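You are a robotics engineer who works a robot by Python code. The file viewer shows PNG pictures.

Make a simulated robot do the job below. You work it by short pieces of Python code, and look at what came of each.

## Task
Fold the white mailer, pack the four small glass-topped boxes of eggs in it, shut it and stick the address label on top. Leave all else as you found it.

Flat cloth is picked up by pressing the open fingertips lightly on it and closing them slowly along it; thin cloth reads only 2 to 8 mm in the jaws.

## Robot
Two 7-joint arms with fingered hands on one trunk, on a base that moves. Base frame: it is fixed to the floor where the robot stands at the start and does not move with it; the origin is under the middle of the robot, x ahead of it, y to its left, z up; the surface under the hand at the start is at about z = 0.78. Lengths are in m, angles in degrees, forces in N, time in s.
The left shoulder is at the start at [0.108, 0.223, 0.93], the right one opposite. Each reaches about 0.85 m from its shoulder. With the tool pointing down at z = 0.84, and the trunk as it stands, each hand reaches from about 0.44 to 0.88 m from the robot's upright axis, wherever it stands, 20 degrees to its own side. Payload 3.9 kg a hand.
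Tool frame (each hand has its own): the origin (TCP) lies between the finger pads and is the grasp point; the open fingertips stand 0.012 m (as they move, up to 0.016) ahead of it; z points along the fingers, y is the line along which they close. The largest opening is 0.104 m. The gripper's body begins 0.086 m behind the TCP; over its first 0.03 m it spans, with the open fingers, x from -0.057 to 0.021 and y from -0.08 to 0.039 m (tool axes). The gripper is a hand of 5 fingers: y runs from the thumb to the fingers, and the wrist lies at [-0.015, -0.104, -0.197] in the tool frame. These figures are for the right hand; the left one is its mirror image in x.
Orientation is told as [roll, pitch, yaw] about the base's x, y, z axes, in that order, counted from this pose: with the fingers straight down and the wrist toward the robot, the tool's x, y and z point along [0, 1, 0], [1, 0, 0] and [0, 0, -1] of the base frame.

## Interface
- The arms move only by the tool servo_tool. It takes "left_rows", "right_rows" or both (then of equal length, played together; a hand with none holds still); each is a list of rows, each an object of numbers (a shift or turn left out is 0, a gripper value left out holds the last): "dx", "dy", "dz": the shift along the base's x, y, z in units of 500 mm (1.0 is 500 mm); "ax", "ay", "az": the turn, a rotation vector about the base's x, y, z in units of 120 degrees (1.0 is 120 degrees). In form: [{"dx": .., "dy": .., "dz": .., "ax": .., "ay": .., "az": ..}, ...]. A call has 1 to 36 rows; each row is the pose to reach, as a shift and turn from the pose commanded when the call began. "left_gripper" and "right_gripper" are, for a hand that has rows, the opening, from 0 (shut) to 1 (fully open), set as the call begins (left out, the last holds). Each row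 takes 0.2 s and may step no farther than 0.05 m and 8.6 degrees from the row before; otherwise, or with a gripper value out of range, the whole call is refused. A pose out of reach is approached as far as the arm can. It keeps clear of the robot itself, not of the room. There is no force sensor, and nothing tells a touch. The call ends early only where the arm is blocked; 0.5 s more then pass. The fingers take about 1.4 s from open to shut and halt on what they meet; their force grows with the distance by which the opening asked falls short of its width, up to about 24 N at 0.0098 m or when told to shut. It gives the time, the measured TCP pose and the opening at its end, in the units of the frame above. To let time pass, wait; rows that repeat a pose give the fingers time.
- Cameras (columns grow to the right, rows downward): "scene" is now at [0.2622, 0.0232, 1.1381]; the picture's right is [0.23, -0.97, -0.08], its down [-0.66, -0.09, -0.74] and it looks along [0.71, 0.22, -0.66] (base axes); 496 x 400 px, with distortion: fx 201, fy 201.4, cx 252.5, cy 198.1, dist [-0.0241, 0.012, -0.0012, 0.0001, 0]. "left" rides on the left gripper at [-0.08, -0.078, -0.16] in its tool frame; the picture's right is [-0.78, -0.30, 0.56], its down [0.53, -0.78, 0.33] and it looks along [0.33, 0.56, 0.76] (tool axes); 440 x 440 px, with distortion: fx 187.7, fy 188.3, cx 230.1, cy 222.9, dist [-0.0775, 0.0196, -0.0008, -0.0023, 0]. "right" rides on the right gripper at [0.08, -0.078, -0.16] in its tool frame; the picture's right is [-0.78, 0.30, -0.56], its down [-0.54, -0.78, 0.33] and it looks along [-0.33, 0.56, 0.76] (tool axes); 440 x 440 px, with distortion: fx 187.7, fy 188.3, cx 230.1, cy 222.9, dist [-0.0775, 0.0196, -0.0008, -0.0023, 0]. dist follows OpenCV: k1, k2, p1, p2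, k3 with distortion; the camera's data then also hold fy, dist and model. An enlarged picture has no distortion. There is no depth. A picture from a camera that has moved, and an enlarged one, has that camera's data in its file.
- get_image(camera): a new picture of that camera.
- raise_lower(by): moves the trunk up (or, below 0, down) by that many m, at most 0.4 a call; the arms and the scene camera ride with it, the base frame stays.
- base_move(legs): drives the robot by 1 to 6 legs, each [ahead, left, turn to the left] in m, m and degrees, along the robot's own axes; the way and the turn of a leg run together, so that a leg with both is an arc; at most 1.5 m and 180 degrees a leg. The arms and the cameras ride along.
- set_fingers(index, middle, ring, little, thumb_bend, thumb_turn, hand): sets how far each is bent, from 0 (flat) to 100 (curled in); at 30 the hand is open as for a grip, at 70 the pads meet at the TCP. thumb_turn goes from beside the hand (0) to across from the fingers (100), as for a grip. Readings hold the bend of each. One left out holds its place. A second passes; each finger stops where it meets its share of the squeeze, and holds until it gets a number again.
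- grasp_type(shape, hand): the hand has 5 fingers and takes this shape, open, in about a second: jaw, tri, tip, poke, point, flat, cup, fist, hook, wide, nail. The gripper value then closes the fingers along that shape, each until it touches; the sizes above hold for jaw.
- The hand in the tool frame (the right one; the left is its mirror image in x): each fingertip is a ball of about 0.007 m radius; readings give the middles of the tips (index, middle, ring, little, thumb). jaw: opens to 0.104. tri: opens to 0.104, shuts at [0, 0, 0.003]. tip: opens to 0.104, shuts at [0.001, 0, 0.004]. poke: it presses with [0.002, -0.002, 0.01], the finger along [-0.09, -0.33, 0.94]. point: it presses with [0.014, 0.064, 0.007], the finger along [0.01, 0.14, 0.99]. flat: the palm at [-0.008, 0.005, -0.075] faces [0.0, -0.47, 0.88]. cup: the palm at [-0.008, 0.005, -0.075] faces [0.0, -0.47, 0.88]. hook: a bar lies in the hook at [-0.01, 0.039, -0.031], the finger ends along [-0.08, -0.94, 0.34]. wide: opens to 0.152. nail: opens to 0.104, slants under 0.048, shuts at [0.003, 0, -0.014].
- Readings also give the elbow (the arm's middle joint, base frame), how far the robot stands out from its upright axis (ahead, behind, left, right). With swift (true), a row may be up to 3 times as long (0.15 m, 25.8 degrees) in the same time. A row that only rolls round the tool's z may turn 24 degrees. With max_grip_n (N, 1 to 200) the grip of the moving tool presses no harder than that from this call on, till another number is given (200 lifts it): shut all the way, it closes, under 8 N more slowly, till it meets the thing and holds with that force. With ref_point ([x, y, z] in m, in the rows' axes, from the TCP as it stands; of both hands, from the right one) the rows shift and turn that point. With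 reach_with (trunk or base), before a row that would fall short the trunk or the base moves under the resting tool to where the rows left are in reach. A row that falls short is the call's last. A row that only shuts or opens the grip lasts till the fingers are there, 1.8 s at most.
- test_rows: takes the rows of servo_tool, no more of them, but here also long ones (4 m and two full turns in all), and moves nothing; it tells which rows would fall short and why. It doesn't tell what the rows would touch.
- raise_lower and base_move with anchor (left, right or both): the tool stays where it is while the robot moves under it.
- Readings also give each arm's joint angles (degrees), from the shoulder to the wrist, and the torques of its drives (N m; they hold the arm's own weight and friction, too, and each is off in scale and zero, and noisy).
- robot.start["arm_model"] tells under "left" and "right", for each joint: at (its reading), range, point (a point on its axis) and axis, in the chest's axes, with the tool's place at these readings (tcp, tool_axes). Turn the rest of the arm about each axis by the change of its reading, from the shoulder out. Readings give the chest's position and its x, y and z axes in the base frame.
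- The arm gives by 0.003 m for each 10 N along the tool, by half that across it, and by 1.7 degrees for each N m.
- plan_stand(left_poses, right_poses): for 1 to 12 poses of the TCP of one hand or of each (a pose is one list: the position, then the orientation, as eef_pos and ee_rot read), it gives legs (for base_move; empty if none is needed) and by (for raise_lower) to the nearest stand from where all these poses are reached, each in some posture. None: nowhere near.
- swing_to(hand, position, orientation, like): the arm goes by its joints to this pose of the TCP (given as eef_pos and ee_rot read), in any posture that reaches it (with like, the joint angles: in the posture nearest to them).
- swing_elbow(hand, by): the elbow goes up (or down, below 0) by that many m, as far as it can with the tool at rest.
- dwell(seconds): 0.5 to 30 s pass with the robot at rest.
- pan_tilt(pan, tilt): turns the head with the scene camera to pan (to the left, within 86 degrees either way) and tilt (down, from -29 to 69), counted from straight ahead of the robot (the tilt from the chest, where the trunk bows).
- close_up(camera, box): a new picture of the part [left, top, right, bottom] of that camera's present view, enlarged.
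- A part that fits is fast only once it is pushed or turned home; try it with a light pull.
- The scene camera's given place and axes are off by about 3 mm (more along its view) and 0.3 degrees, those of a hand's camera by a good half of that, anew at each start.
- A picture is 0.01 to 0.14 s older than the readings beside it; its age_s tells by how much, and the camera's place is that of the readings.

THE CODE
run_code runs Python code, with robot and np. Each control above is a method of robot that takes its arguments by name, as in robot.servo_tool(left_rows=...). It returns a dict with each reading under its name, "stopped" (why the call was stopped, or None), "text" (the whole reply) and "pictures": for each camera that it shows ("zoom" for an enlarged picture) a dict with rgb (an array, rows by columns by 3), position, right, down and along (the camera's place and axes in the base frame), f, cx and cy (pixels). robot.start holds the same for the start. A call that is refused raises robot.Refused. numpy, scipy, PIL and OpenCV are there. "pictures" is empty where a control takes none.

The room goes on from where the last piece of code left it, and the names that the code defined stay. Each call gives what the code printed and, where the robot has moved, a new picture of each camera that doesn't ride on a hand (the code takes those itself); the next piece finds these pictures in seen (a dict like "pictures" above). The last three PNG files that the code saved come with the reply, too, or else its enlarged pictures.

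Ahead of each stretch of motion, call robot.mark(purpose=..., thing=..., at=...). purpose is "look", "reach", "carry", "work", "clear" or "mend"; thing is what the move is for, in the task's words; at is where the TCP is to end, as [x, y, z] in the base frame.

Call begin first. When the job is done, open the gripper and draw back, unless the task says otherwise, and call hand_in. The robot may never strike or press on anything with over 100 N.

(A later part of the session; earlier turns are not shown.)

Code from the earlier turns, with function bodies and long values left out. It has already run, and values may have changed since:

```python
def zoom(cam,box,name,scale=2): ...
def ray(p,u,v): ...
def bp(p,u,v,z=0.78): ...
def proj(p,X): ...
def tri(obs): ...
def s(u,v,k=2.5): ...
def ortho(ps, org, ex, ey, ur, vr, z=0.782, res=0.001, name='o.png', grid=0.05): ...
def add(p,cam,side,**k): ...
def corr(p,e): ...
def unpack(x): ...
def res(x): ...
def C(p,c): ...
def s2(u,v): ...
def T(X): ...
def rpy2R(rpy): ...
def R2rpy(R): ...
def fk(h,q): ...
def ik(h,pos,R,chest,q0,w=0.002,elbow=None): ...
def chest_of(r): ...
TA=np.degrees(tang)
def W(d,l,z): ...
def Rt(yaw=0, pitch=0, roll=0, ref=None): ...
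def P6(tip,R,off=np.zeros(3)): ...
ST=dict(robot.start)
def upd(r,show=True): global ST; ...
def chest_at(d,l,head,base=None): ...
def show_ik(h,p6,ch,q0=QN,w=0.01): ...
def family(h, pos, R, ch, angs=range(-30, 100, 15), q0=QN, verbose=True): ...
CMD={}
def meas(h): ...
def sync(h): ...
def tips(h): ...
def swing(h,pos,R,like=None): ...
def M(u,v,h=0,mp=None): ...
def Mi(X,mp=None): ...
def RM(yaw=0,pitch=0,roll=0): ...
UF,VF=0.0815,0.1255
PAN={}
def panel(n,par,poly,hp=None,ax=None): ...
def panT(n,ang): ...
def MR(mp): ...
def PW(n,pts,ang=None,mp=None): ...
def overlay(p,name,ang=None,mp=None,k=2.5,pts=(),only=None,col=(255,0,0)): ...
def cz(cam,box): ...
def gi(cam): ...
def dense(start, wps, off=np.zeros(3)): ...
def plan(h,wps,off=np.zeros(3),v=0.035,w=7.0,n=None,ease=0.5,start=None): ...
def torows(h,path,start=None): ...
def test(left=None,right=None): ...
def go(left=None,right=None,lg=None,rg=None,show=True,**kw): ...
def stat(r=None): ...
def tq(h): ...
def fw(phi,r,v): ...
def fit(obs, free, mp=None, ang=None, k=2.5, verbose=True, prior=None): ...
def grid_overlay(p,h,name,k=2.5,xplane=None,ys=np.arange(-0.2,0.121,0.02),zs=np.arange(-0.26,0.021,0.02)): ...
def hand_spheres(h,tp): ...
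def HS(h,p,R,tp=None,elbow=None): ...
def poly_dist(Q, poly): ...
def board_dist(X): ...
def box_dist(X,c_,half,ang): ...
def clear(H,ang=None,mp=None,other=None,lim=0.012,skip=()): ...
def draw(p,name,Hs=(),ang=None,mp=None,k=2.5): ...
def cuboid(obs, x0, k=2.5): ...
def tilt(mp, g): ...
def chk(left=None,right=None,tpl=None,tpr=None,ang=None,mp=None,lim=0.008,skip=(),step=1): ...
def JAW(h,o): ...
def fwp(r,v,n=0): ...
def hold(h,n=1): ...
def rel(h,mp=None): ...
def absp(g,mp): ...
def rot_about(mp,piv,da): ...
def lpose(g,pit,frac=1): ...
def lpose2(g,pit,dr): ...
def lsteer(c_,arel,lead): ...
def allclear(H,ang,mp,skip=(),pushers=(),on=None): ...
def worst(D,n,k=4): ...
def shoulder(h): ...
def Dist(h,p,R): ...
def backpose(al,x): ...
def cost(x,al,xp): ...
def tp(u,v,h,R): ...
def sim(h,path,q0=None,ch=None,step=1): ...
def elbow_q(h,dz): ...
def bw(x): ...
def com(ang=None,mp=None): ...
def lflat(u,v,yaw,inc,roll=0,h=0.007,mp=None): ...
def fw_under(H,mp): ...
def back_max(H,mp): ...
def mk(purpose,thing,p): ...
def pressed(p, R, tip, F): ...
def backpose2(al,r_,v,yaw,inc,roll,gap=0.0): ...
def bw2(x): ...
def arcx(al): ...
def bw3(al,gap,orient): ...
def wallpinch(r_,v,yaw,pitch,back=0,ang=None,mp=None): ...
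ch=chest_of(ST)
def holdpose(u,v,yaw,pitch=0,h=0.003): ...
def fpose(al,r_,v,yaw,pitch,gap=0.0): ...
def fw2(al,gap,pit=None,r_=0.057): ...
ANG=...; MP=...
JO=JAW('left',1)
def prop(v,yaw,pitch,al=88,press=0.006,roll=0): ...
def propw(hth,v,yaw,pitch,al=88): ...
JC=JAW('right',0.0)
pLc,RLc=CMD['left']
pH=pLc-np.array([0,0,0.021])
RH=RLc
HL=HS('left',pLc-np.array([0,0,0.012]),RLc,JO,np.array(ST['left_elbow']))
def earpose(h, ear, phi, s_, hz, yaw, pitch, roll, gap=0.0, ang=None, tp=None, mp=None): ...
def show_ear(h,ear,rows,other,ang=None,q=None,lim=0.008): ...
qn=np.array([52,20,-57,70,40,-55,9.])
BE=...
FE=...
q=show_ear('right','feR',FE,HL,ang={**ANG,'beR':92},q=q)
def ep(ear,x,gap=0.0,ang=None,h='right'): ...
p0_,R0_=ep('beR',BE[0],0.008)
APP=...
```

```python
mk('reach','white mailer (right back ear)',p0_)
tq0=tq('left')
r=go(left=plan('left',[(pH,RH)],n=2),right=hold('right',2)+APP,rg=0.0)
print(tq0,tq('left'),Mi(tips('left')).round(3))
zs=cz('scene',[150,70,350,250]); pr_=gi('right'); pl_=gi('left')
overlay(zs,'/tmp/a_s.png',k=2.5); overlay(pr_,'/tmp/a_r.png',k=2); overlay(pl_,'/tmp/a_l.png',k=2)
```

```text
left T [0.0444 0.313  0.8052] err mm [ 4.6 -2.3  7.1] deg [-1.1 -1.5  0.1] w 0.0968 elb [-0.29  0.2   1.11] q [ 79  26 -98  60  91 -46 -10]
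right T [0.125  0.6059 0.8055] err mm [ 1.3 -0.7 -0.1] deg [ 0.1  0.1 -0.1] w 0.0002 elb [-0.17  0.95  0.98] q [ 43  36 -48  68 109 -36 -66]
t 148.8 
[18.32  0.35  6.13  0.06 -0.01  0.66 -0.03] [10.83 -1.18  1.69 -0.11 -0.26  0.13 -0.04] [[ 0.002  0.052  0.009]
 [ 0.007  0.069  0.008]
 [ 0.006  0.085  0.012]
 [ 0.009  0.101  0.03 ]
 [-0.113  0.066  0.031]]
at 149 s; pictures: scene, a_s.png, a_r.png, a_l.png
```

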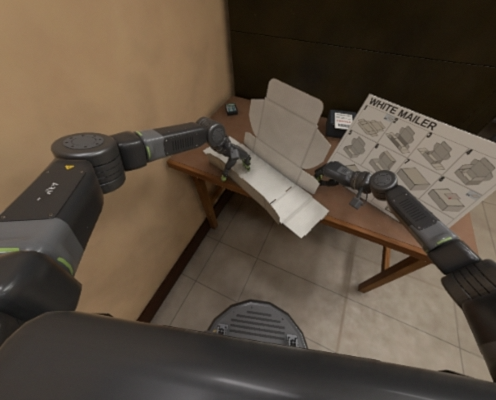

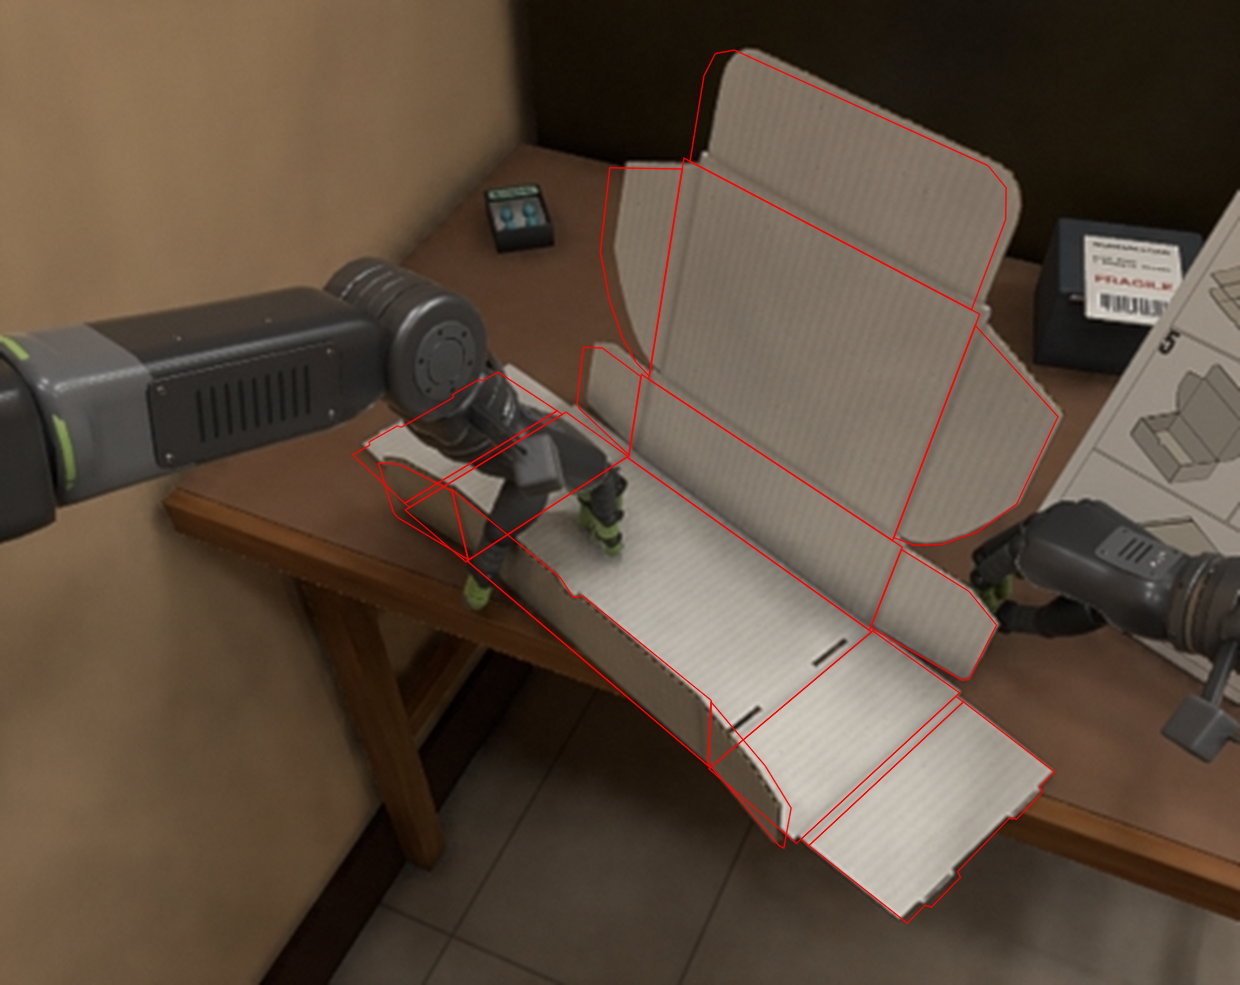

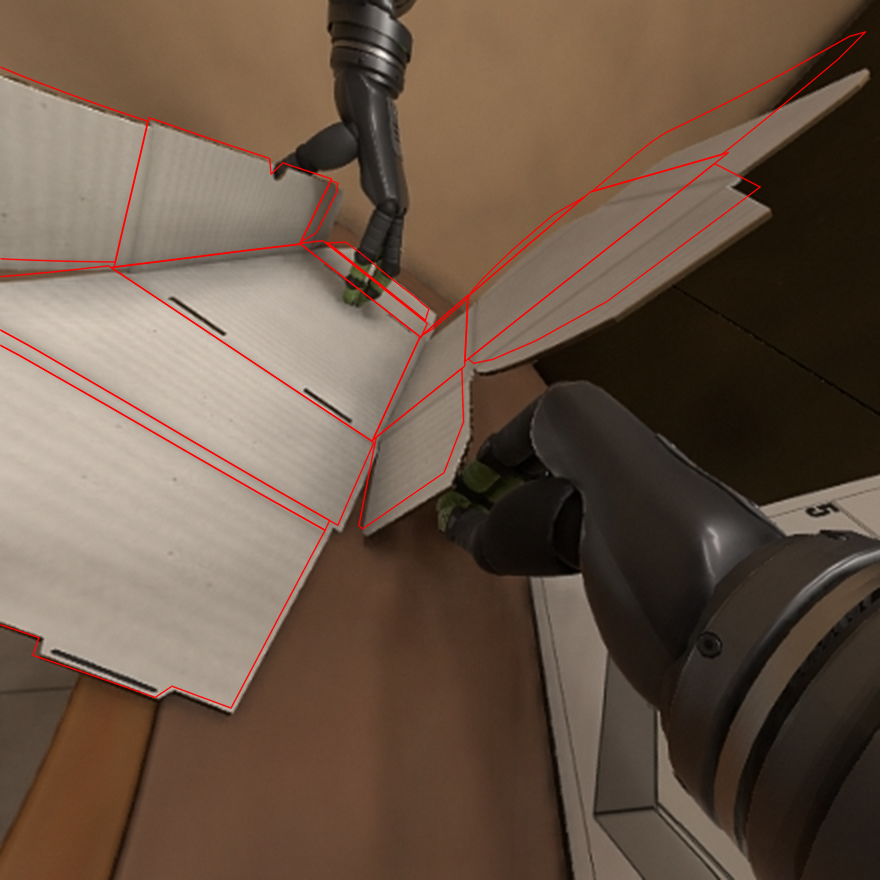

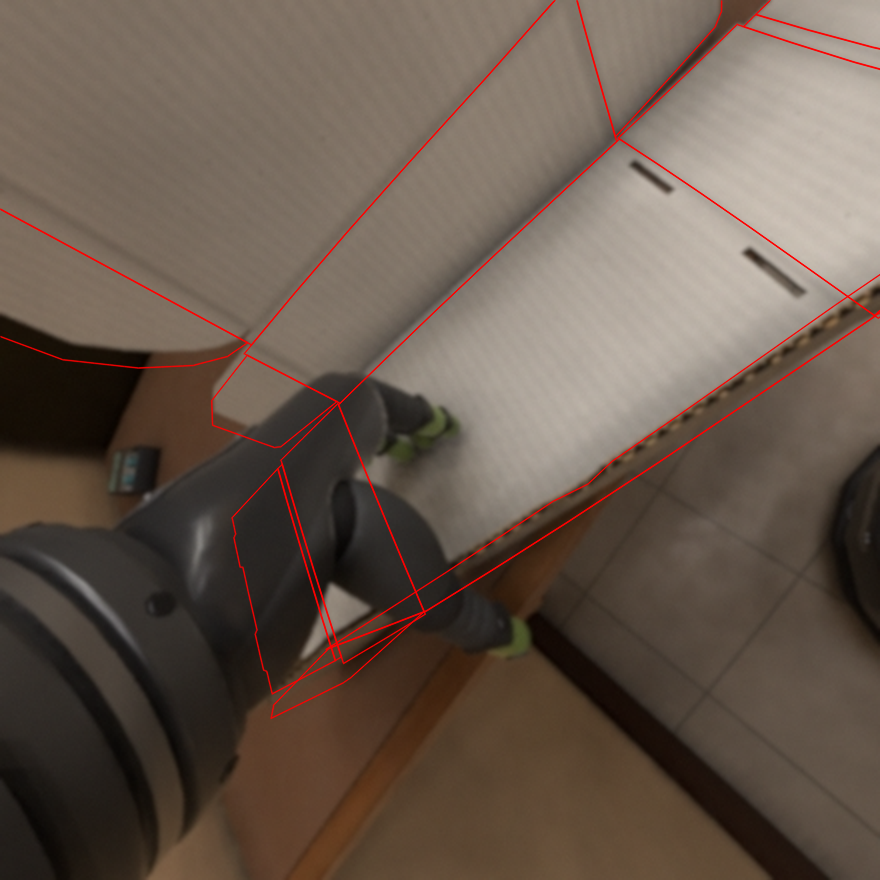

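```python
MP,ANG=fit([(zs,'inR',(-0.0755,-0.2805),(903,916)),(zs,'inR',(0.0755,-0.2805),(1052,772)),(zs,'inL',(0.0755,0.2805),(510,365)),(zs,'inL',(-0.0755,0.2805),(363,444)),(zs,'lid',(0.3158,0.1155),(702,152)),(zs,'lid',(0.3158,-0.1155),(990,307)),(zs,'duL',(0.286,0.1806),(626,162)),(zs,'beL',(0.1383,0.2),(595,344)),
 (pr_,'front',(-0.1561,-0.1236),(152,123),2),(pr_,'floor',(-0.0815,-0.1255),(122,270),2),(pr_,'inR',(0.0755,-0.2805),(234,711),2),(pr_,'beR',(0.088,-0.2),(364,541),2),(pr_,'beR',(0.1383,-0.2),(452,478),2),(pr_,'back',(0.1565,-0.1236),(470,372),2),(pr_,'duR',(0.286,-0.1806),(768,210),2)],
 ['x','y','a','front','back','lid','beR'])
SW=[ep('beR',x,g_) for x,g_ in zip(BE,(0,-0.001,-0.001,-0.001,-0.002,-0.003,-0.006))]
PR=plan('right',SW,v=0.016,w=5); sim('right',PR,step=4)
mk('work','white mailer (right back ear)',PR[-1][0])
r=go(right=PR+[PR[-1]])
zs=cz('scene',[190,120,330,250]); pr_=gi('right'); pl_=gi('left')
an={**ANG,'beR':160}
overlay(zs,'/tmp/a_s.png',an,k=2.5); overlay(pr_,'/tmp/a_r.png',an,k=2); overlay(pl_,'/tmp/a_l.png',an,k=2)
```

```text
{'x': 476.1, 'y': 215.3, 'a': -39.8, 'front': 85.3, 'back': 78.1, 'lid': -1.1, 'beR': -8.9} res [ 0.5  1.1  1.3 -0.4 -0.6  0.3 -0.1  0.8 -0.2  0.1  0.8  0.8  0.4 -0.2 -0.5 -0.8  1.  -1.5  0.2  0.7 -0.6 -0.7  2.1 -3.7 -0.5  0.9  0.4  0.   1.9
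 -0.9] centreT [0.0771 0.3917 0.7836] rel -23.0
0 [ 42.  37. -49.  71. 107. -33. -63.] [-0.18  0.96  0.98] 
4 [ 33.  40. -49.  91.  66. -22. -21.] [-0.21  0.98  0.96] 
8 [ 20.  17. -32.  95.  16. -37.   0.] [-0.27  0.88  0.89] 
12 [ 22.   0. -28.  85.  -9. -40.   7.] [-0.28  0.79  0.88] 
min elbow l 0.789
left T [0.0479 0.31   0.8058] err mm [ 8.8 -0.4  7.7] deg [-1.1 -1.8  0.6] w 0.0944 elb [-0.29  0.2   1.11] q [ 79  26 -98  60  91 -46  -9]
right T [0.0848 0.4787 0.8044] err mm [ 1.8 -1.4  0.8] deg [ 0.9 -0.8  0.1] w 0.0002 elb [-0.26  0.82  0.89] q [ 26   8 -36  86 -10 -40  19]
t 152.4
at 153 s; pictures: scene, a_s.png, a_r.png, a_l.png
```

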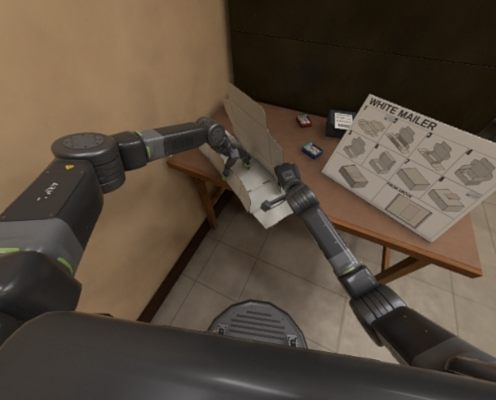

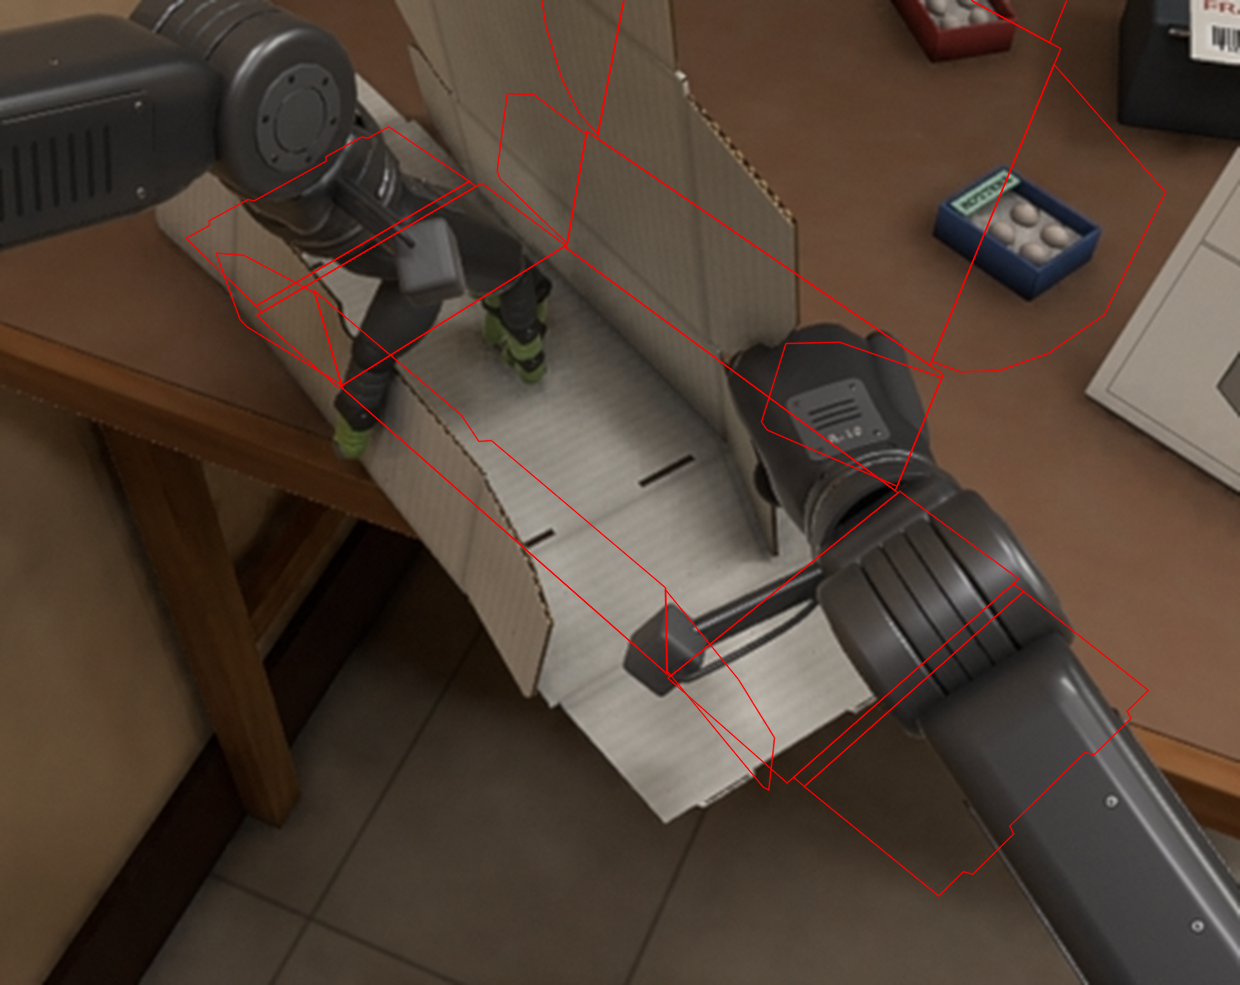

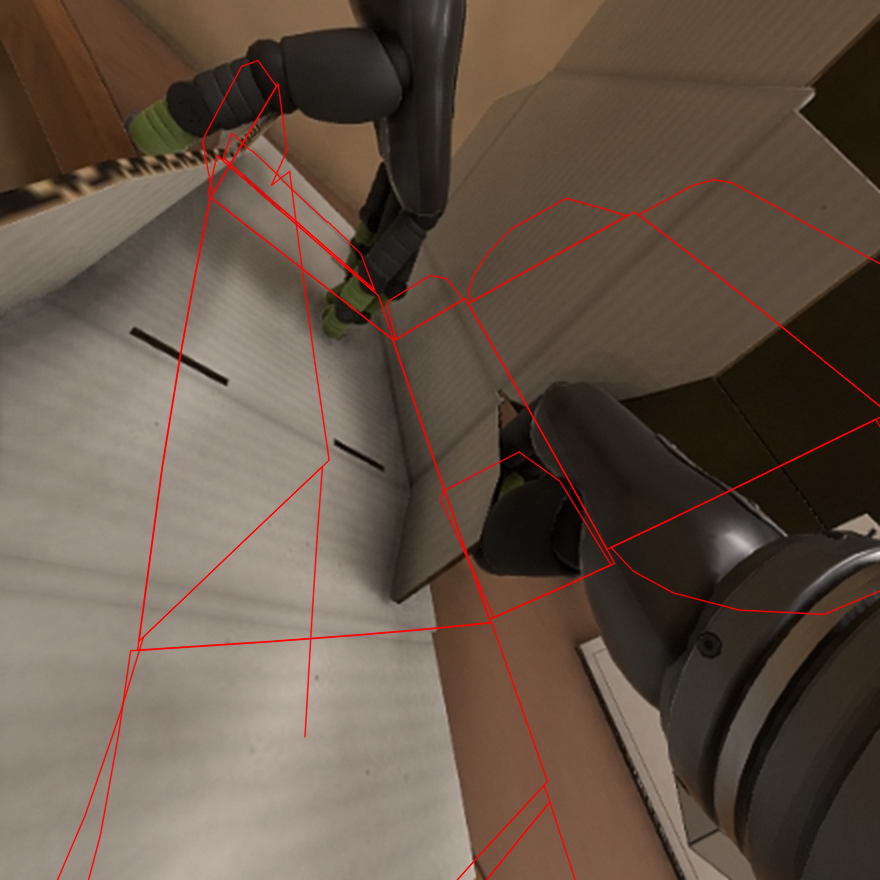

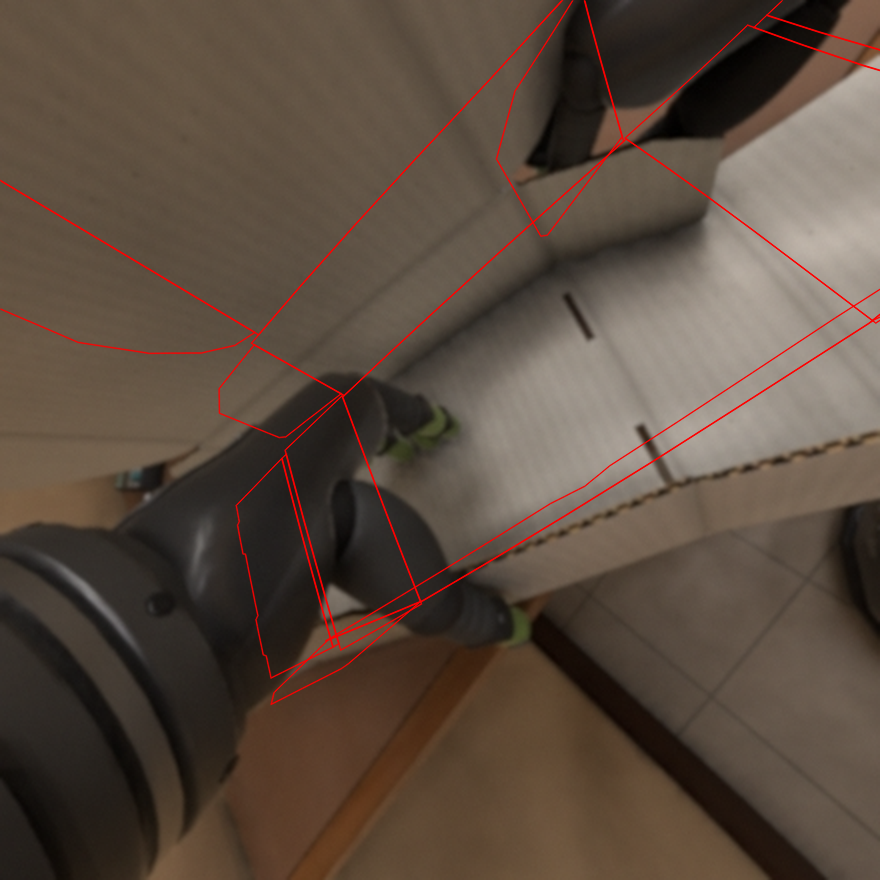

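```python
MPo,ANGo=dict(MP),dict(ANG)
m0=dict(c=W(0.04,0.36,0.7836),a=TA-45,p=0,r=0)
MP,ANG=fit([(zs,'inR',(-0.0755,-0.2805),(665,822)),(zs,'inL',(0.0755,0.2805),(358,75)),(zs,'feR',(-0.088,-0.2),(530,696)),(zs,'feR',(-0.1383,-0.2),(549,622)),(zs,'beR',(0.088,-0.2),(774,555)),(zs,'lid',(0.3158,-0.1155),(682,75)),(zs,'duR',(0.286,-0.1806),(795,220)),
 (pr_,'floor',(0.0815,-0.1255),(410,485),2),(pr_,'beR',(0.088,-0.2),(396,600),2),(pr_,'back',(0.1565,-0.1236),(498,400),2),(pr_,'lid',(0.3158,-0.1155),(812,90),2),(pr_,'floor',(0.06,-0.119),(383,468),2),(pr_,'floor',(-0.06,-0.119),(132,330),2),
 (pl_,'back',(0.1565,-0.1236),(517,183),2),(pl_,'beR',(0.1383,-0.2),(725,141),2),(pl_,'floor',(0.06,-0.119),(567,294),2),(pl_,'front',(-0.1561,-0.1236),(697,483),2)],
 ['x','y','a','front','back','lid','beR','duR','feR'],mp=m0,ang={**ANG,'back':100,'beR':20})
zs=cz('scene',[150,70,350,250])
overlay(zs,'/tmp/a_s.png',k=2.5); overlay(pr_,'/tmp/a_r.png',k=2); overlay(pl_,'/tmp/a_l.png',k=2)
print(T(com()[0])); print(clear(HS('right',*meas('right')),lim=0.01)); print(clear(HS('left',*meas('left')),lim=0.01)); print(Mi(tips('left')).round(3)); print(tq('right'),tq('left'))
```

```text
{'x': 516.6, 'y': 294.5, 'a': -48.6, 'front': 101.6, 'back': 100.5, 'lid': -0.8, 'beR': 19.8, 'duR': -3.1, 'feR': -8.7} res [ 0.   1.2 -4.7 -6.1  0.9  1.4  0.2  2.5  2.1  1.9  2.4  4.7  2.5  3.5  0.2  3.2 -1.1  1.4  1.8  1.5  2.8 -0.1 -0.4 -0.1  0.2 -0.9 -0.9  1.6 -2.6
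  1.1 -2.3  2.2 -4.1  1.8] centreT [0.0931 0.3041 0.7836] rel -31.8
[0.1062 0.3122 0.8489]
{'back:index': 6, 'beR:index': -2, 'beR:indexT': 5, 'beR:thumb': -6, 'beR:thumbT': 7, 'duR:palm': -4, 'duR:index': 3, 'duR:middle': 7}
{'floor:indexT': 3, 'floor:middleT': 2, 'floor:ringT': 6, 'front:thumb': -9, 'front:thumbT': 3, 'table:indexT': 6, 'table:middleT': 5, 'table:ringT': 9}
[[ 0.021 -0.028  0.01 ]
 [ 0.022 -0.013  0.009]
 [ 0.019  0.005  0.013]
 [ 0.019  0.021  0.031]
 [-0.09  -0.036  0.03 ]]
[15.   -5.67  0.41  8.11 -0.02  1.77 -0.01] [ 8.11 -2.78  0.52  1.97  0.77 -1.64 -0.13]
at 155 s; pictures: a_s.png, a_r.png, a_l.png
```

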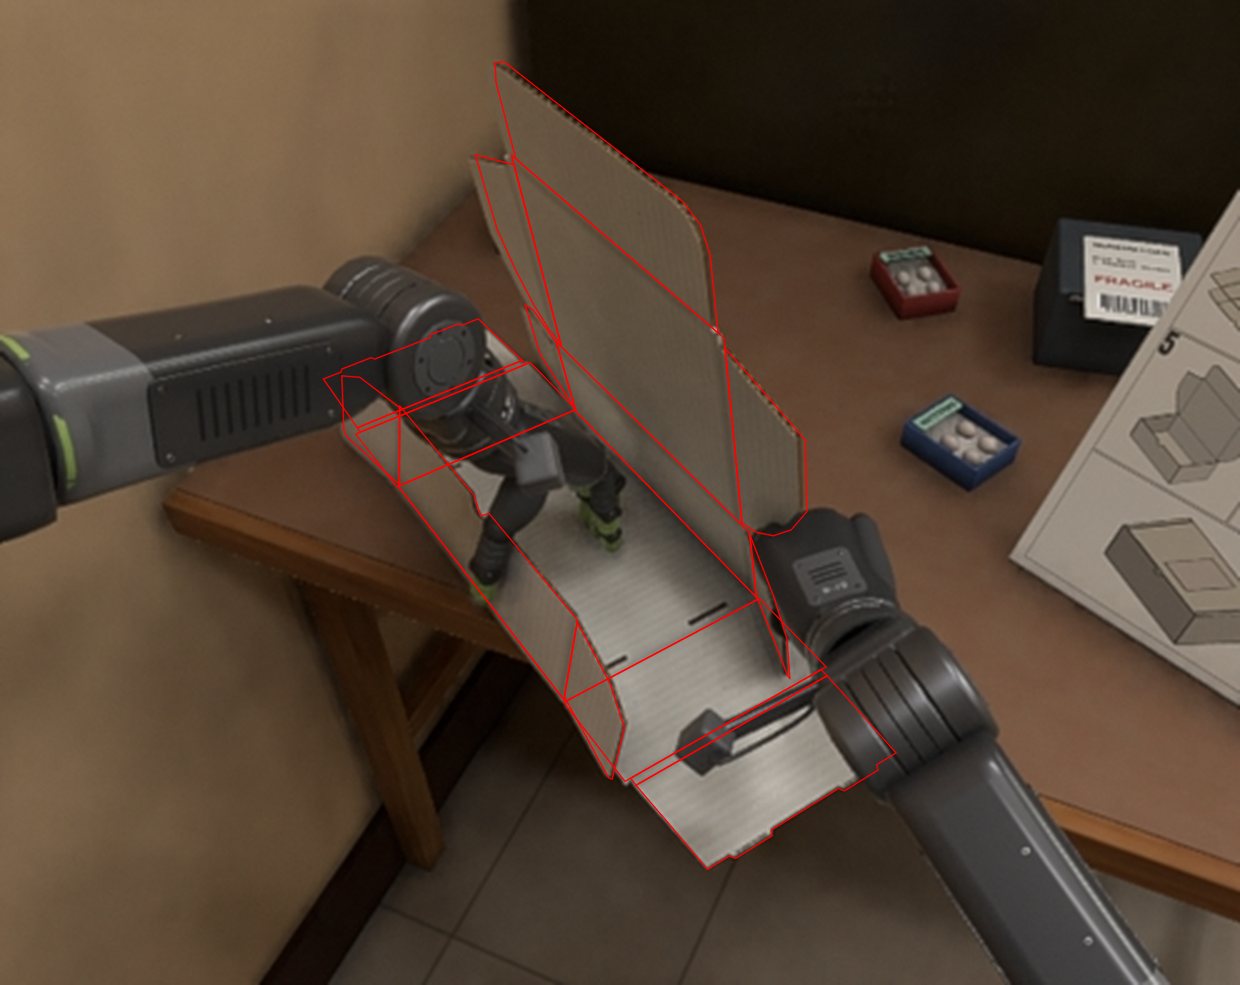

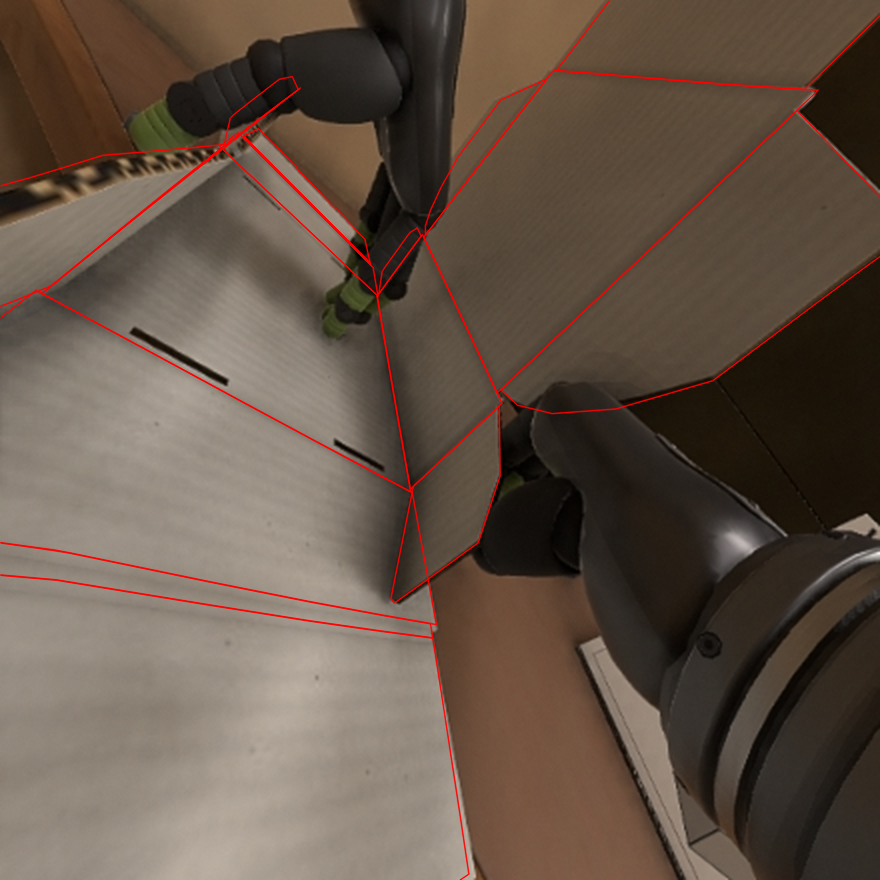

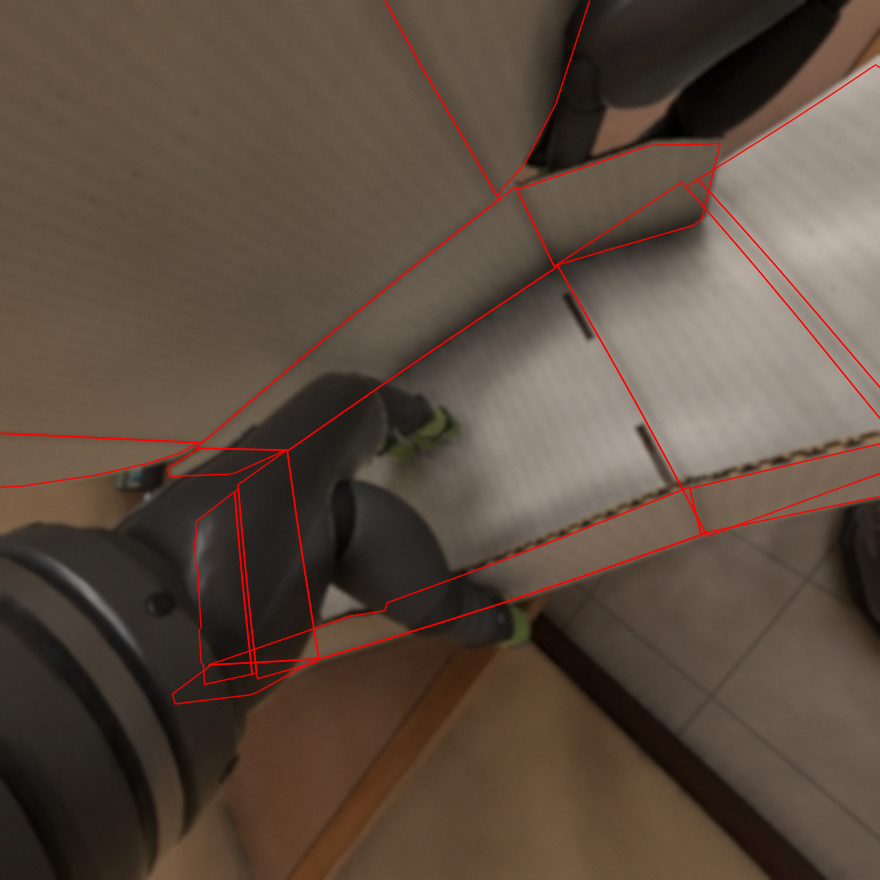

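```python
ANGr={**ANG,'back':79,'lid':0,'duR':0,'front':83,'beR':0}
chn=chest_at(*(T(np.r_[np.array(ST['robot x, y, heading'][:2])+np.array([0.06,0]),0])[:2]),ST['robot x, y, heading'][2])
pH,RH=M(-0.002,0.038,0.011),RM(-3,0)
q,e,er,pts=ik('left',pH,RH,chn,np.array(ST['left_joint angles'])); print(q.round(0),e,T(pts[3]).round(2))
HL=HS('left',pH,RH,JO,pts[3]); print(clear(HL,ANGr,MP,lim=0.02,skip=('floor',)))
ch=chn
BE=[(0,0.062,0.022,94,-28,14),(25,0.06,0.022,91,-28,12),(50,0.056,0.022,87,-30,8),(80,0.05,0.022,82,-32,2),(110,0.05,0.021,76,-31,-5),(135,0.054,0.02,71,-29,-10),(160,0.06,0.02,67,-27,-14)]
q=show_ear('right','beR',BE,HL,ang=ANGr,q=qn,lim=0.015)
FE=[(-9,0.052,0.022,80,-24,-12),(20,0.046,0.022,81,-24,-10),(50,0.04,0.022,83,-25,-6),(80,0.038,0.022,85,-26,0),(110,0.042,0.022,88,-26,4),(135,0.05,0.022,91,-26,8),(160,0.056,0.022,94,-26,11)]
q=show_ear('right','feR',FE,HL,ang={**ANGr,'beR':92},q=q,lim=0.015)
```

```text
[ 71.  30. -87.  55. 102. -42. -38.] 6.096138210241715e-06 [-0.25  0.17  1.08]
{'front:thumb': 17, 'front:thumbT': 12, 'back:indexT': 19, 'back:middle': 18, 'back:middleT': 18, 'back:ring': 19, 'back:ringT': 17, 'table:index': 14, 'table:indexT': 3, 'table:middle': 15, 'table:middleT': 3, 'table:ring': 18, 'table:ringT': 7, 'table:thumb': 15, 'table:thumbT': 3}
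0 ('index', np.float64(0.051), np.float64(0.062)) [ 0.109 -0.186  0.022] [ 28.  27. -33.  84.  82. -41. -39.] 0.55 {'table:thumbT': 11}
25 ('index', np.float64(0.053), np.float64(0.057)) [ 0.085 -0.189  0.022] [ 22.  26. -33.  92.  67. -38. -27.] 0.52 {'outR:thumb': 14, 'outR:thumbT': 8, 'stR:thumb': 14, 'stR:thumbT': 10, 'inR:thumb': 13, 'inR:thumbT': 12, 'table:thumbT': 11}
50 ('index', np.float64(0.056), np.float64(0.052)) [ 0.061 -0.181  0.022] [ 15.  19. -28.  98.  47. -37. -18.] 0.49 {'outR:middleT': 14, 'outR:thumb': 11, 'outR:thumbT': 7, 'stR:thumb': 11, 'stR:thumbT': 13, 'inR:thumb': 12, 'table:thumb': 15, 'table:thumbT': 11}
80 ('middle', np.float64(0.04), np.float64(0.054)) [ 0.042 -0.159  0.022] [  9.   6. -24. 100.  23. -37. -14.] 0.48 {'outR:middleT': 15, 'outR:thumb': 11, 'outR:thumbT': 7, 'table:thumb': 14, 'table:thumbT': 11}
110 ('middle', np.float64(0.048), np.float64(0.051)) [ 0.029 -0.135  0.021] [  5. -10. -20.  98.  -3. -37. -11.] 0.49 {'floor:indexT': 14, 'floor:thumbT': 12, 'outR:indexT': 14, 'outR:thumb': 10, 'outR:thumbT': 6, 'table:thumb': 13, 'table:thumbT': 10}
135 ('ring', np.float64(0.04), np.float64(0.044)) [ 0.026 -0.108  0.02 ] [  6. -23. -17.  91. -24. -35.  -7.] 0.51 {'floor:indexT': 12, 'floor:middleT': 15, 'floor:thumb': 10, 'floor:thumbT': 6, 'outR:thumb': 10, 'outR:thumbT': 10, 'table:thumb': 13, 'table:thumbT': 9}
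160 ('ring', np.float64(0.05), np.float64(0.035)) [ 0.032 -0.079  0.02 ] [ 13. -23. -22.  82. -42. -39.  14.] 0.55 {'floor:indexT': 11, 'floor:thumb': 10, 'floor:thumbT': 6, 'table:indexT': 15, 'table:thumb': 13, 'table:thumbT': 9}
-9 ('little', np.float64(0.051), np.float64(0.068)) [-0.147 -0.166  0.022] [-10. -18. -44. 103. -41. -46.   9.] 0.45 {}
20 ('little', np.float64(0.065), np.float64(0.063)) [-0.117 -0.185  0.022] [ -8. -11. -42. 109. -30. -48.   5.] 0.43 {}
50 ('ring', np.float64(0.056), np.float64(0.057)) [-0.083 -0.184  0.022] [ -2.  -4. -38. 111. -14. -48.   3.] 0.43 {'outR:indexT': 14, 'outR:thumb': 13, 'outR:thumbT': 8, 'stR:thumb': 14, 'stR:thumbT': 12, 'inR:thumb': 15}
80 ('middle', np.float64(0.051), np.float64(0.053)) [-0.053 -0.166  0.022] [  6.   2. -36. 107.   3. -46.   1.] 0.45 {'outR:indexT': 14, 'outR:middleT': 14, 'outR:thumb': 13, 'outR:thumbT': 8}
110 ('middle', np.float64(0.065), np.float64(0.05)) [-0.036 -0.135  0.022] [ 15.   5. -36.  99.  18. -44.  -2.] 0.49 {'floor:indexT': 15, 'floor:middleT': 14, 'floor:thumbT': 14, 'beR:ring': 9, 'beR:ringT': 10, 'beR:little': 1, 'beR:littleT': 4, 'outR:indexT': 15, 'outR:middleT': 14, 'outR:thumb': 13, 'outR:thumbT': 8, 'table:thumbT': 15}
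135 ('index', np.float64(0.053), np.float64(0.027)) [-0.032 -0.106  0.022] [ 23.   5. -38.  91.  31. -42.  -8.] 0.52 {'floor:middleT': 13, 'floor:thumb': 13, 'floor:thumbT': 8, 'beR:palm': 8, 'beR:ring': 13, 'beR:little': -1, 'beR:littleT': 13, 'outR:thumb': 13, 'outR:thumbT': 13, 'table:thumbT': 11}
160 ('indexT', np.float64(0.06), np.float64(0.019)) [-0.045 -0.079  0.022] [ 28.   3. -40.  82.  41. -40. -13.] 0.55 {'floor:middleT': 13, 'floor:ringT': 14, 'floor:thumb': 13, 'floor:thumbT': 8, 'beR:palm': 10, 'table:thumbT': 11}
at 155 s; pictures: none, as the robot has not moved
```

```python
ch=chest_of(ST)
BE=[(0,0.062,0.024,94,-28,22),(25,0.06,0.024,91,-28,19),(50,0.056,0.023,87,-30,12),(80,0.05,0.022,82,-32,3),(110,0.05,0.021,76,-31,-5),(135,0.054,0.02,71,-29,-10),(160,0.06,0.02,67,-27,-14)]
p0_,R0_=ep('beR',(-5,)+BE[0][1:],0.012,ang=ANGr)
pR,RR=CMD['right']; print(Mi(pR),Mi(p0_))
PR=plan('right',[(pR+M(0.012,-0.022,0.002)-M(0,0,0),RR),(p0_,R0_)],v=0.02,w=6)
pL,RL=CMD['left']; print(Mi(pL))
pHov=pH+np.array([-0.06,0,0.095])
PL=plan('left',[(pL+M(-0.012,0,0.02)-M(0,0,0),RL),(M(-0.052,0.0,0.085),RM(2,4)),(pHov,RH)],v=0.025)
print(Mi(pHov)); sim('left',PL,step=3); sim('right',PR,step=3)
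chk(left=PL,right=PR,tpl=JO,tpr=JC,ang=ANGr,lim=0.006,skip=('floor',))
```

```text
[ 0.0828 -0.1531  0.02  ] [ 0.1238 -0.1825  0.024 ]
[-0.0414 -0.0352  0.0145]
[-0.0417 -0.007   0.106 ]
0 [ 80.  27. -99.  62.  91. -48.  -9.] [-0.29  0.2   1.11] 
3 [ 82.  33. -93.  64.  97. -48. -20.] [-0.31  0.17  1.13] 
5 [ 81.  34. -89.  65. 101. -48. -29.] [-0.32  0.16  1.13] 
min elbow l 0.165
0 [ 25.   8. -37.  87. -10. -42.  19.] [-0.26  0.83  0.89] 
3 [ 30.  20. -41.  88.  17. -36.  13.] [-0.22  0.88  0.91] 
6 [ 41.  28. -52.  78.  67. -26. -16.] [-0.18  0.91  0.96] 
9 [ 43.  22. -38.  58. 101. -46. -54.] [-0.17  0.88  0.96] 
10 [ 44.  20. -37.  54. 104. -50. -58.] [-0.16  0.87  0.96] 
min elbow l 0.825
0 {'L': {'front:thumb': -9, 'table:indexT': 4, 'table:middleT': 4}, 'R': {'beR:index': -4, 'beR:indexT': -6, 'beR:middle': -9, 'beR:middleT': 4, 'beR:ring': 2, 'beR:thumb': -4, 'beR:thumbT': -8, 'duR:palm': 5}}
1 {'L': {'front:thumb': -4}, 'R': {'beR:index': -8, 'beR:indexT': -3, 'beR:middle': -4, 'beR:thumb': -9, 'beR:thumbT': -1}}
2 {'L': {'front:thumb': 4}, 'R': {'beR:index': -8, 'beR:indexT': -1, 'beR:middle': 0, 'beR:thumb': -5, 'beR:thumbT': 2}}
3 {'R': {'beR:index': -9, 'beR:indexT': 2, 'beR:middle': 5, 'beR:thumb': -1, 'beR:thumbT': 5}}
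4 {'R': {'beR:index': -5, 'beR:indexT': 4, 'beR:thumb': 3}}
5 {'R': {'beR:index': -1}}
6 {'R': {'beR:index': 4}}
end q {'left': array([ 81.,  34., -89.,  65., 101., -48., -29.]), 'right': array([ 44.,  20., -37.,  54., 104., -50., -58.])}
at 155 s; pictures: none, as the robot has not moved
```

```python
mk('mend','white mailer (new hold on its floor)',pH)
PL2=hold('left',3)+PL
r=go(left=PL2,right=PR)
zs=cz('scene',[150,70,350,250]); pr_=gi('right'); pl_=gi('left')
overlay(zs,'/tmp/a_s.png',ANGr,k=2.5); overlay(pr_,'/tmp/a_r.png',ANGr,k=2); overlay(pl_,'/tmp/a_l.png',ANGr,k=2)
```

```text
left T [0.0547 0.2894 0.8904] err mm [ 0.3 -1.5  0.8] deg [0.2 0.  0.3] w 0.0978 elb [-0.32  0.16  1.13] q [ 82  35 -89  66 100 -48 -27]
right T [0.1028 0.5246 0.8073] err mm [ 0.8 -0.5 -0.3] deg [-0.3  0.1 -0.1] w 0.0002 elb [-0.16  0.88  0.97] q [ 46  23 -45  55 111 -47 -58]
t 158.0
at 158 s; pictures: scene, a_s.png, a_r.png, a_l.png
```

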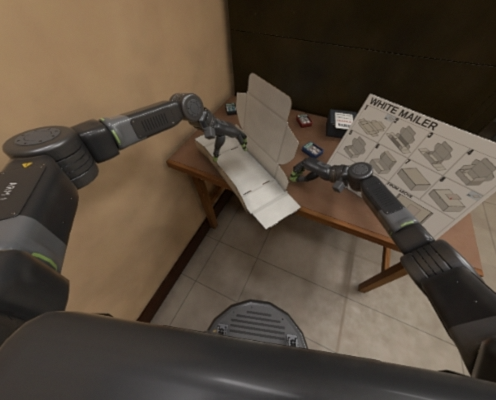

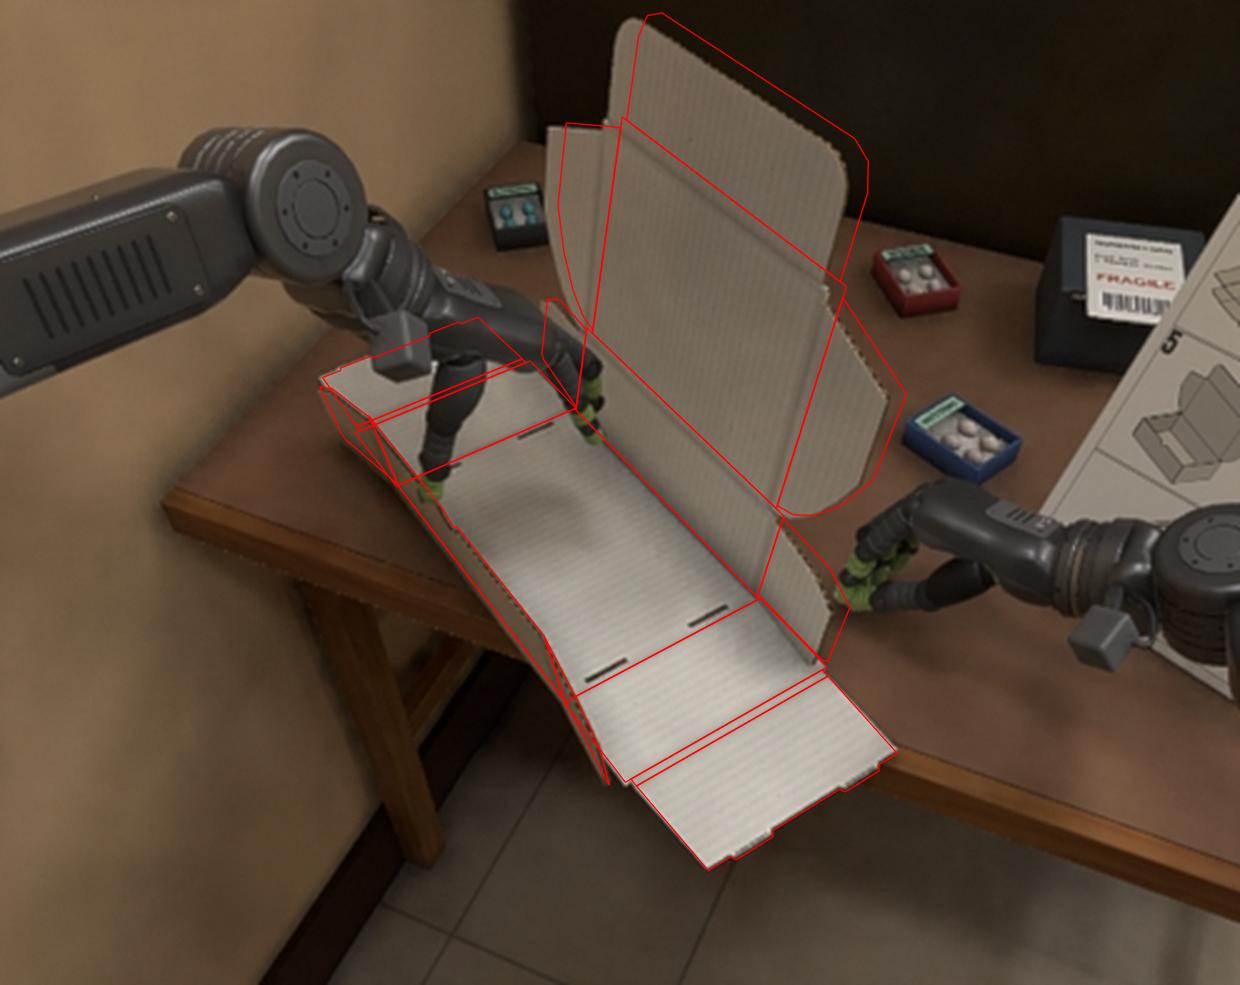

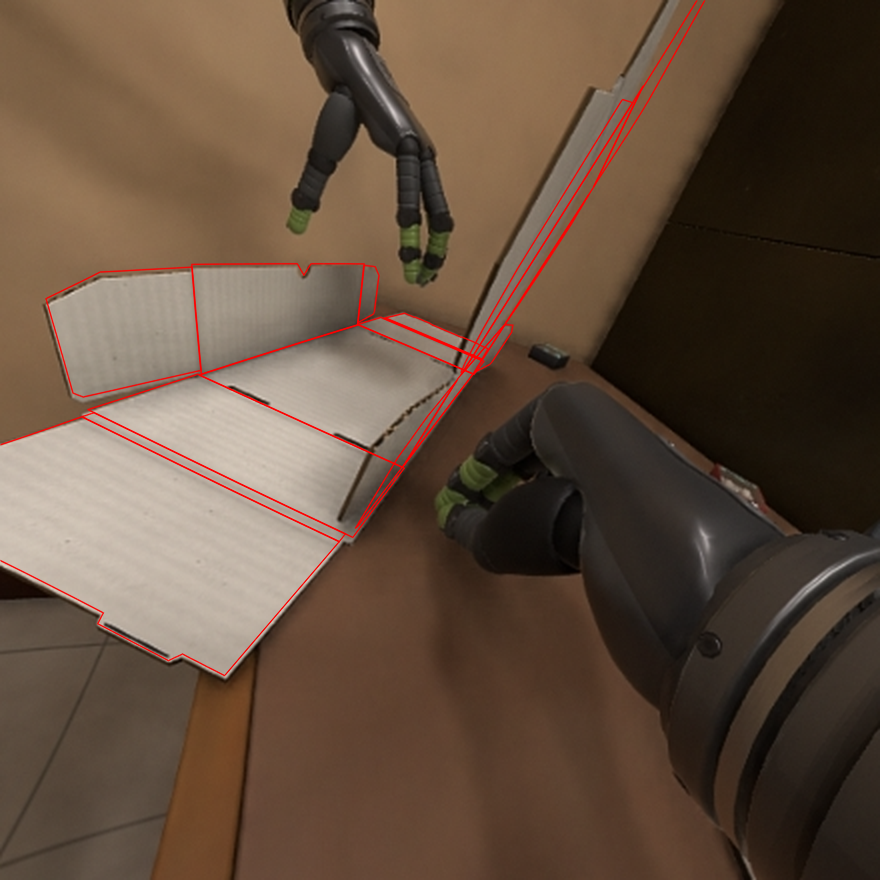

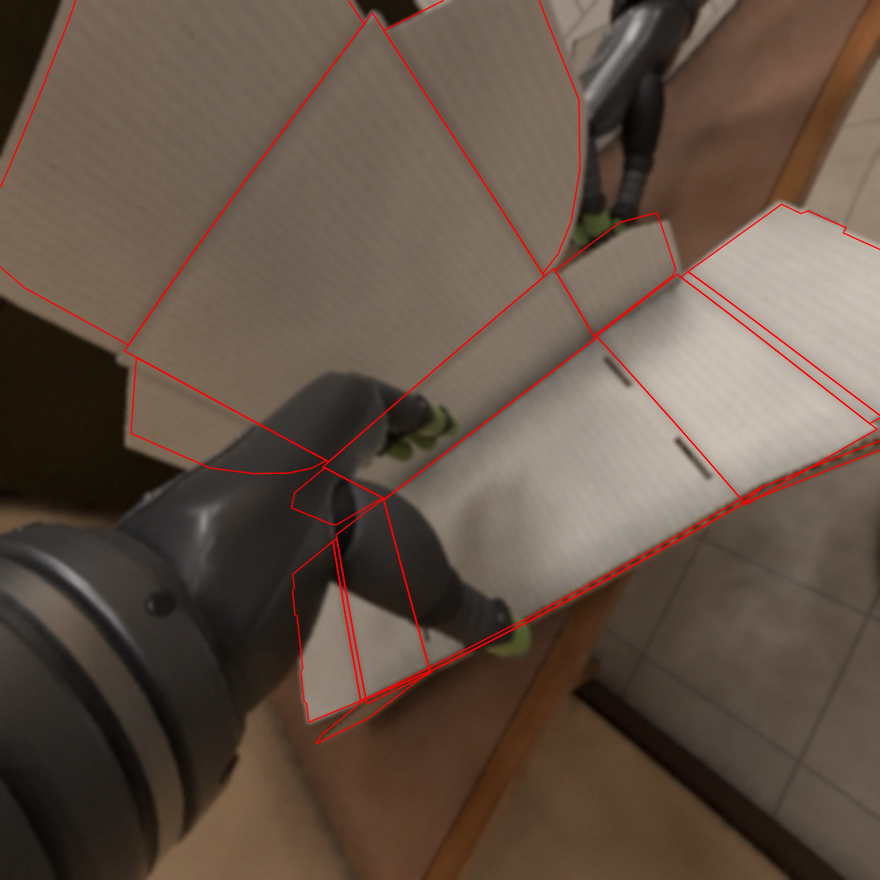

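```python
MP,ANG=fit([(zs,'inR',(-0.0755,-0.2805),(707,868)),(zs,'inR',(0.0755,-0.2805),(895,750)),(zs,'inL',(-0.0755,0.2805),(320,378)),(zs,'lid',(0.3158,0.1155),(605,121)),(zs,'lid',(0.3158,-0.1155),(828,287)),(zs,'duL',(0.286,0.1806),(548,127)),
 (pr_,'front',(-0.1561,-0.1236),(193,267),2),(pr_,'floor',(-0.0815,-0.1255),(202,375),2),(pr_,'inR',(0.0755,-0.2805),(227,678),2),(pr_,'beR',(0.088,-0.2),(339,519),2),(pr_,'beR',(0.1383,-0.2),(369,449),2),(pr_,'back',(0.1565,-0.1236),(454,376),2),(pr_,'duR',(0.286,-0.1806),(589,88),2),(pr_,'feR',(-0.1383,-0.2),(49,304),2),(pl_,'floor',(0.0815,-0.1255),(597,337),2)],
 ['x','y','a','front','back','lid','beR','feR'],ang=ANGr)
r=upd(robot.base_move(legs=[[0.06,0,0]],anchor='right'),False); print(r['stopped'],ST['robot x, y, heading']); sync('left'); stat()
ch=chest_of(ST)
print(Mi(tips('left')).round(3))
pH,RH=M(-0.002,0.038,-0.010),RM(-3,0)
PL=plan('left',[(M(-0.002,0.038,0.06),RH),(M(-0.002,0.038,0.015),RH)],v=0.035)+plan('left',[(pH,RH)],n=3,start=(M(-0.002,0.038,0.015),RH))
chk(left=PL,tpl=JO,lim=0.012,skip=('floor',)); sim('left',PL,step=3)
```

```text
{'x': 516.1, 'y': 294.8, 'a': -48.3, 'front': 84.4, 'back': 82.1, 'lid': -0.0, 'beR': 7.2, 'feR': -6.6} res [ 1.1  0.9  1.1  0.9  0.1  0.2 -0.5 -0.9  0.3  1.1  0.9 -0.9 -0.1 -1.1 -1.9 -0.1  0.1 -1.1  0.5 -1.   2.6 -3.5 -0.9 -1.   2.3 -4.   0.7 -1.7 -0.2
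 -0.1] centreT [0.0924 0.3039 0.7836] rel -31.5
None [-0.0734, 0.1551, 0.1]
left T [0.1113 0.2697 0.8909] err mm [0. 0. 0.] deg [0. 0. 0.] w 0.0978 elb [-0.26  0.15  1.13] q [ 82  35 -89  66 100 -48 -27]
right T [0.1023 0.5263 0.806 ] err mm [-0.2 -1.9 -1.6] deg [-0.3  0.1 -0.1] w 0.0002 elb [-0.13  0.92  0.96] q [ 38  32 -47  75 109 -39 -50]
[[ 0.055  0.03   0.105]
 [ 0.057  0.047  0.103]
 [ 0.058  0.063  0.108]
 [ 0.058  0.079  0.125]
 [-0.062  0.042  0.106]]
3 {'L': {'table:indexT': 7, 'table:middleT': 7, 'table:ringT': 11, 'table:thumbT': 7}}
4 {'L': {'table:index': 11, 'table:indexT': 1, 'table:middleT': 1, 'table:ringT': 5, 'table:thumbT': 1}}
5 {'L': {'table:index': -1, 'table:indexT': -7, 'table:middle': 0, 'table:middleT': -7, 'table:ring': 3, 'table:ringT': -7, 'table:littleT': 12, 'table:thumb': 0, 'table:thumbT': -8}}
6 {'L': {'table:index': -7, 'table:indexT': -7, 'table:middle': -6, 'table:middleT': -7, 'table:ring': -3, 'table:ringT': -7, 'table:littleT': 5, 'table:thumb': -6, 'table:thumbT': -8}}
end q {'left': array([ 70.,  29., -88.,  53., 103., -40., -40.]), 'right': array([ 38.,  32., -47.,  74., 109., -39., -50.])}
0 [ 80.  34. -89.  64. 101. -47. -29.] [-0.26  0.15  1.12] 
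3 [ 72.  30. -88.  56. 102. -41. -36.] [-0.26  0.17  1.08] 
6 [ 70.  29. -88.  53. 103. -40. -40.] [-0.25  0.18  1.07] 
min elbow l 0.148
at 162 s; pictures: scene
```

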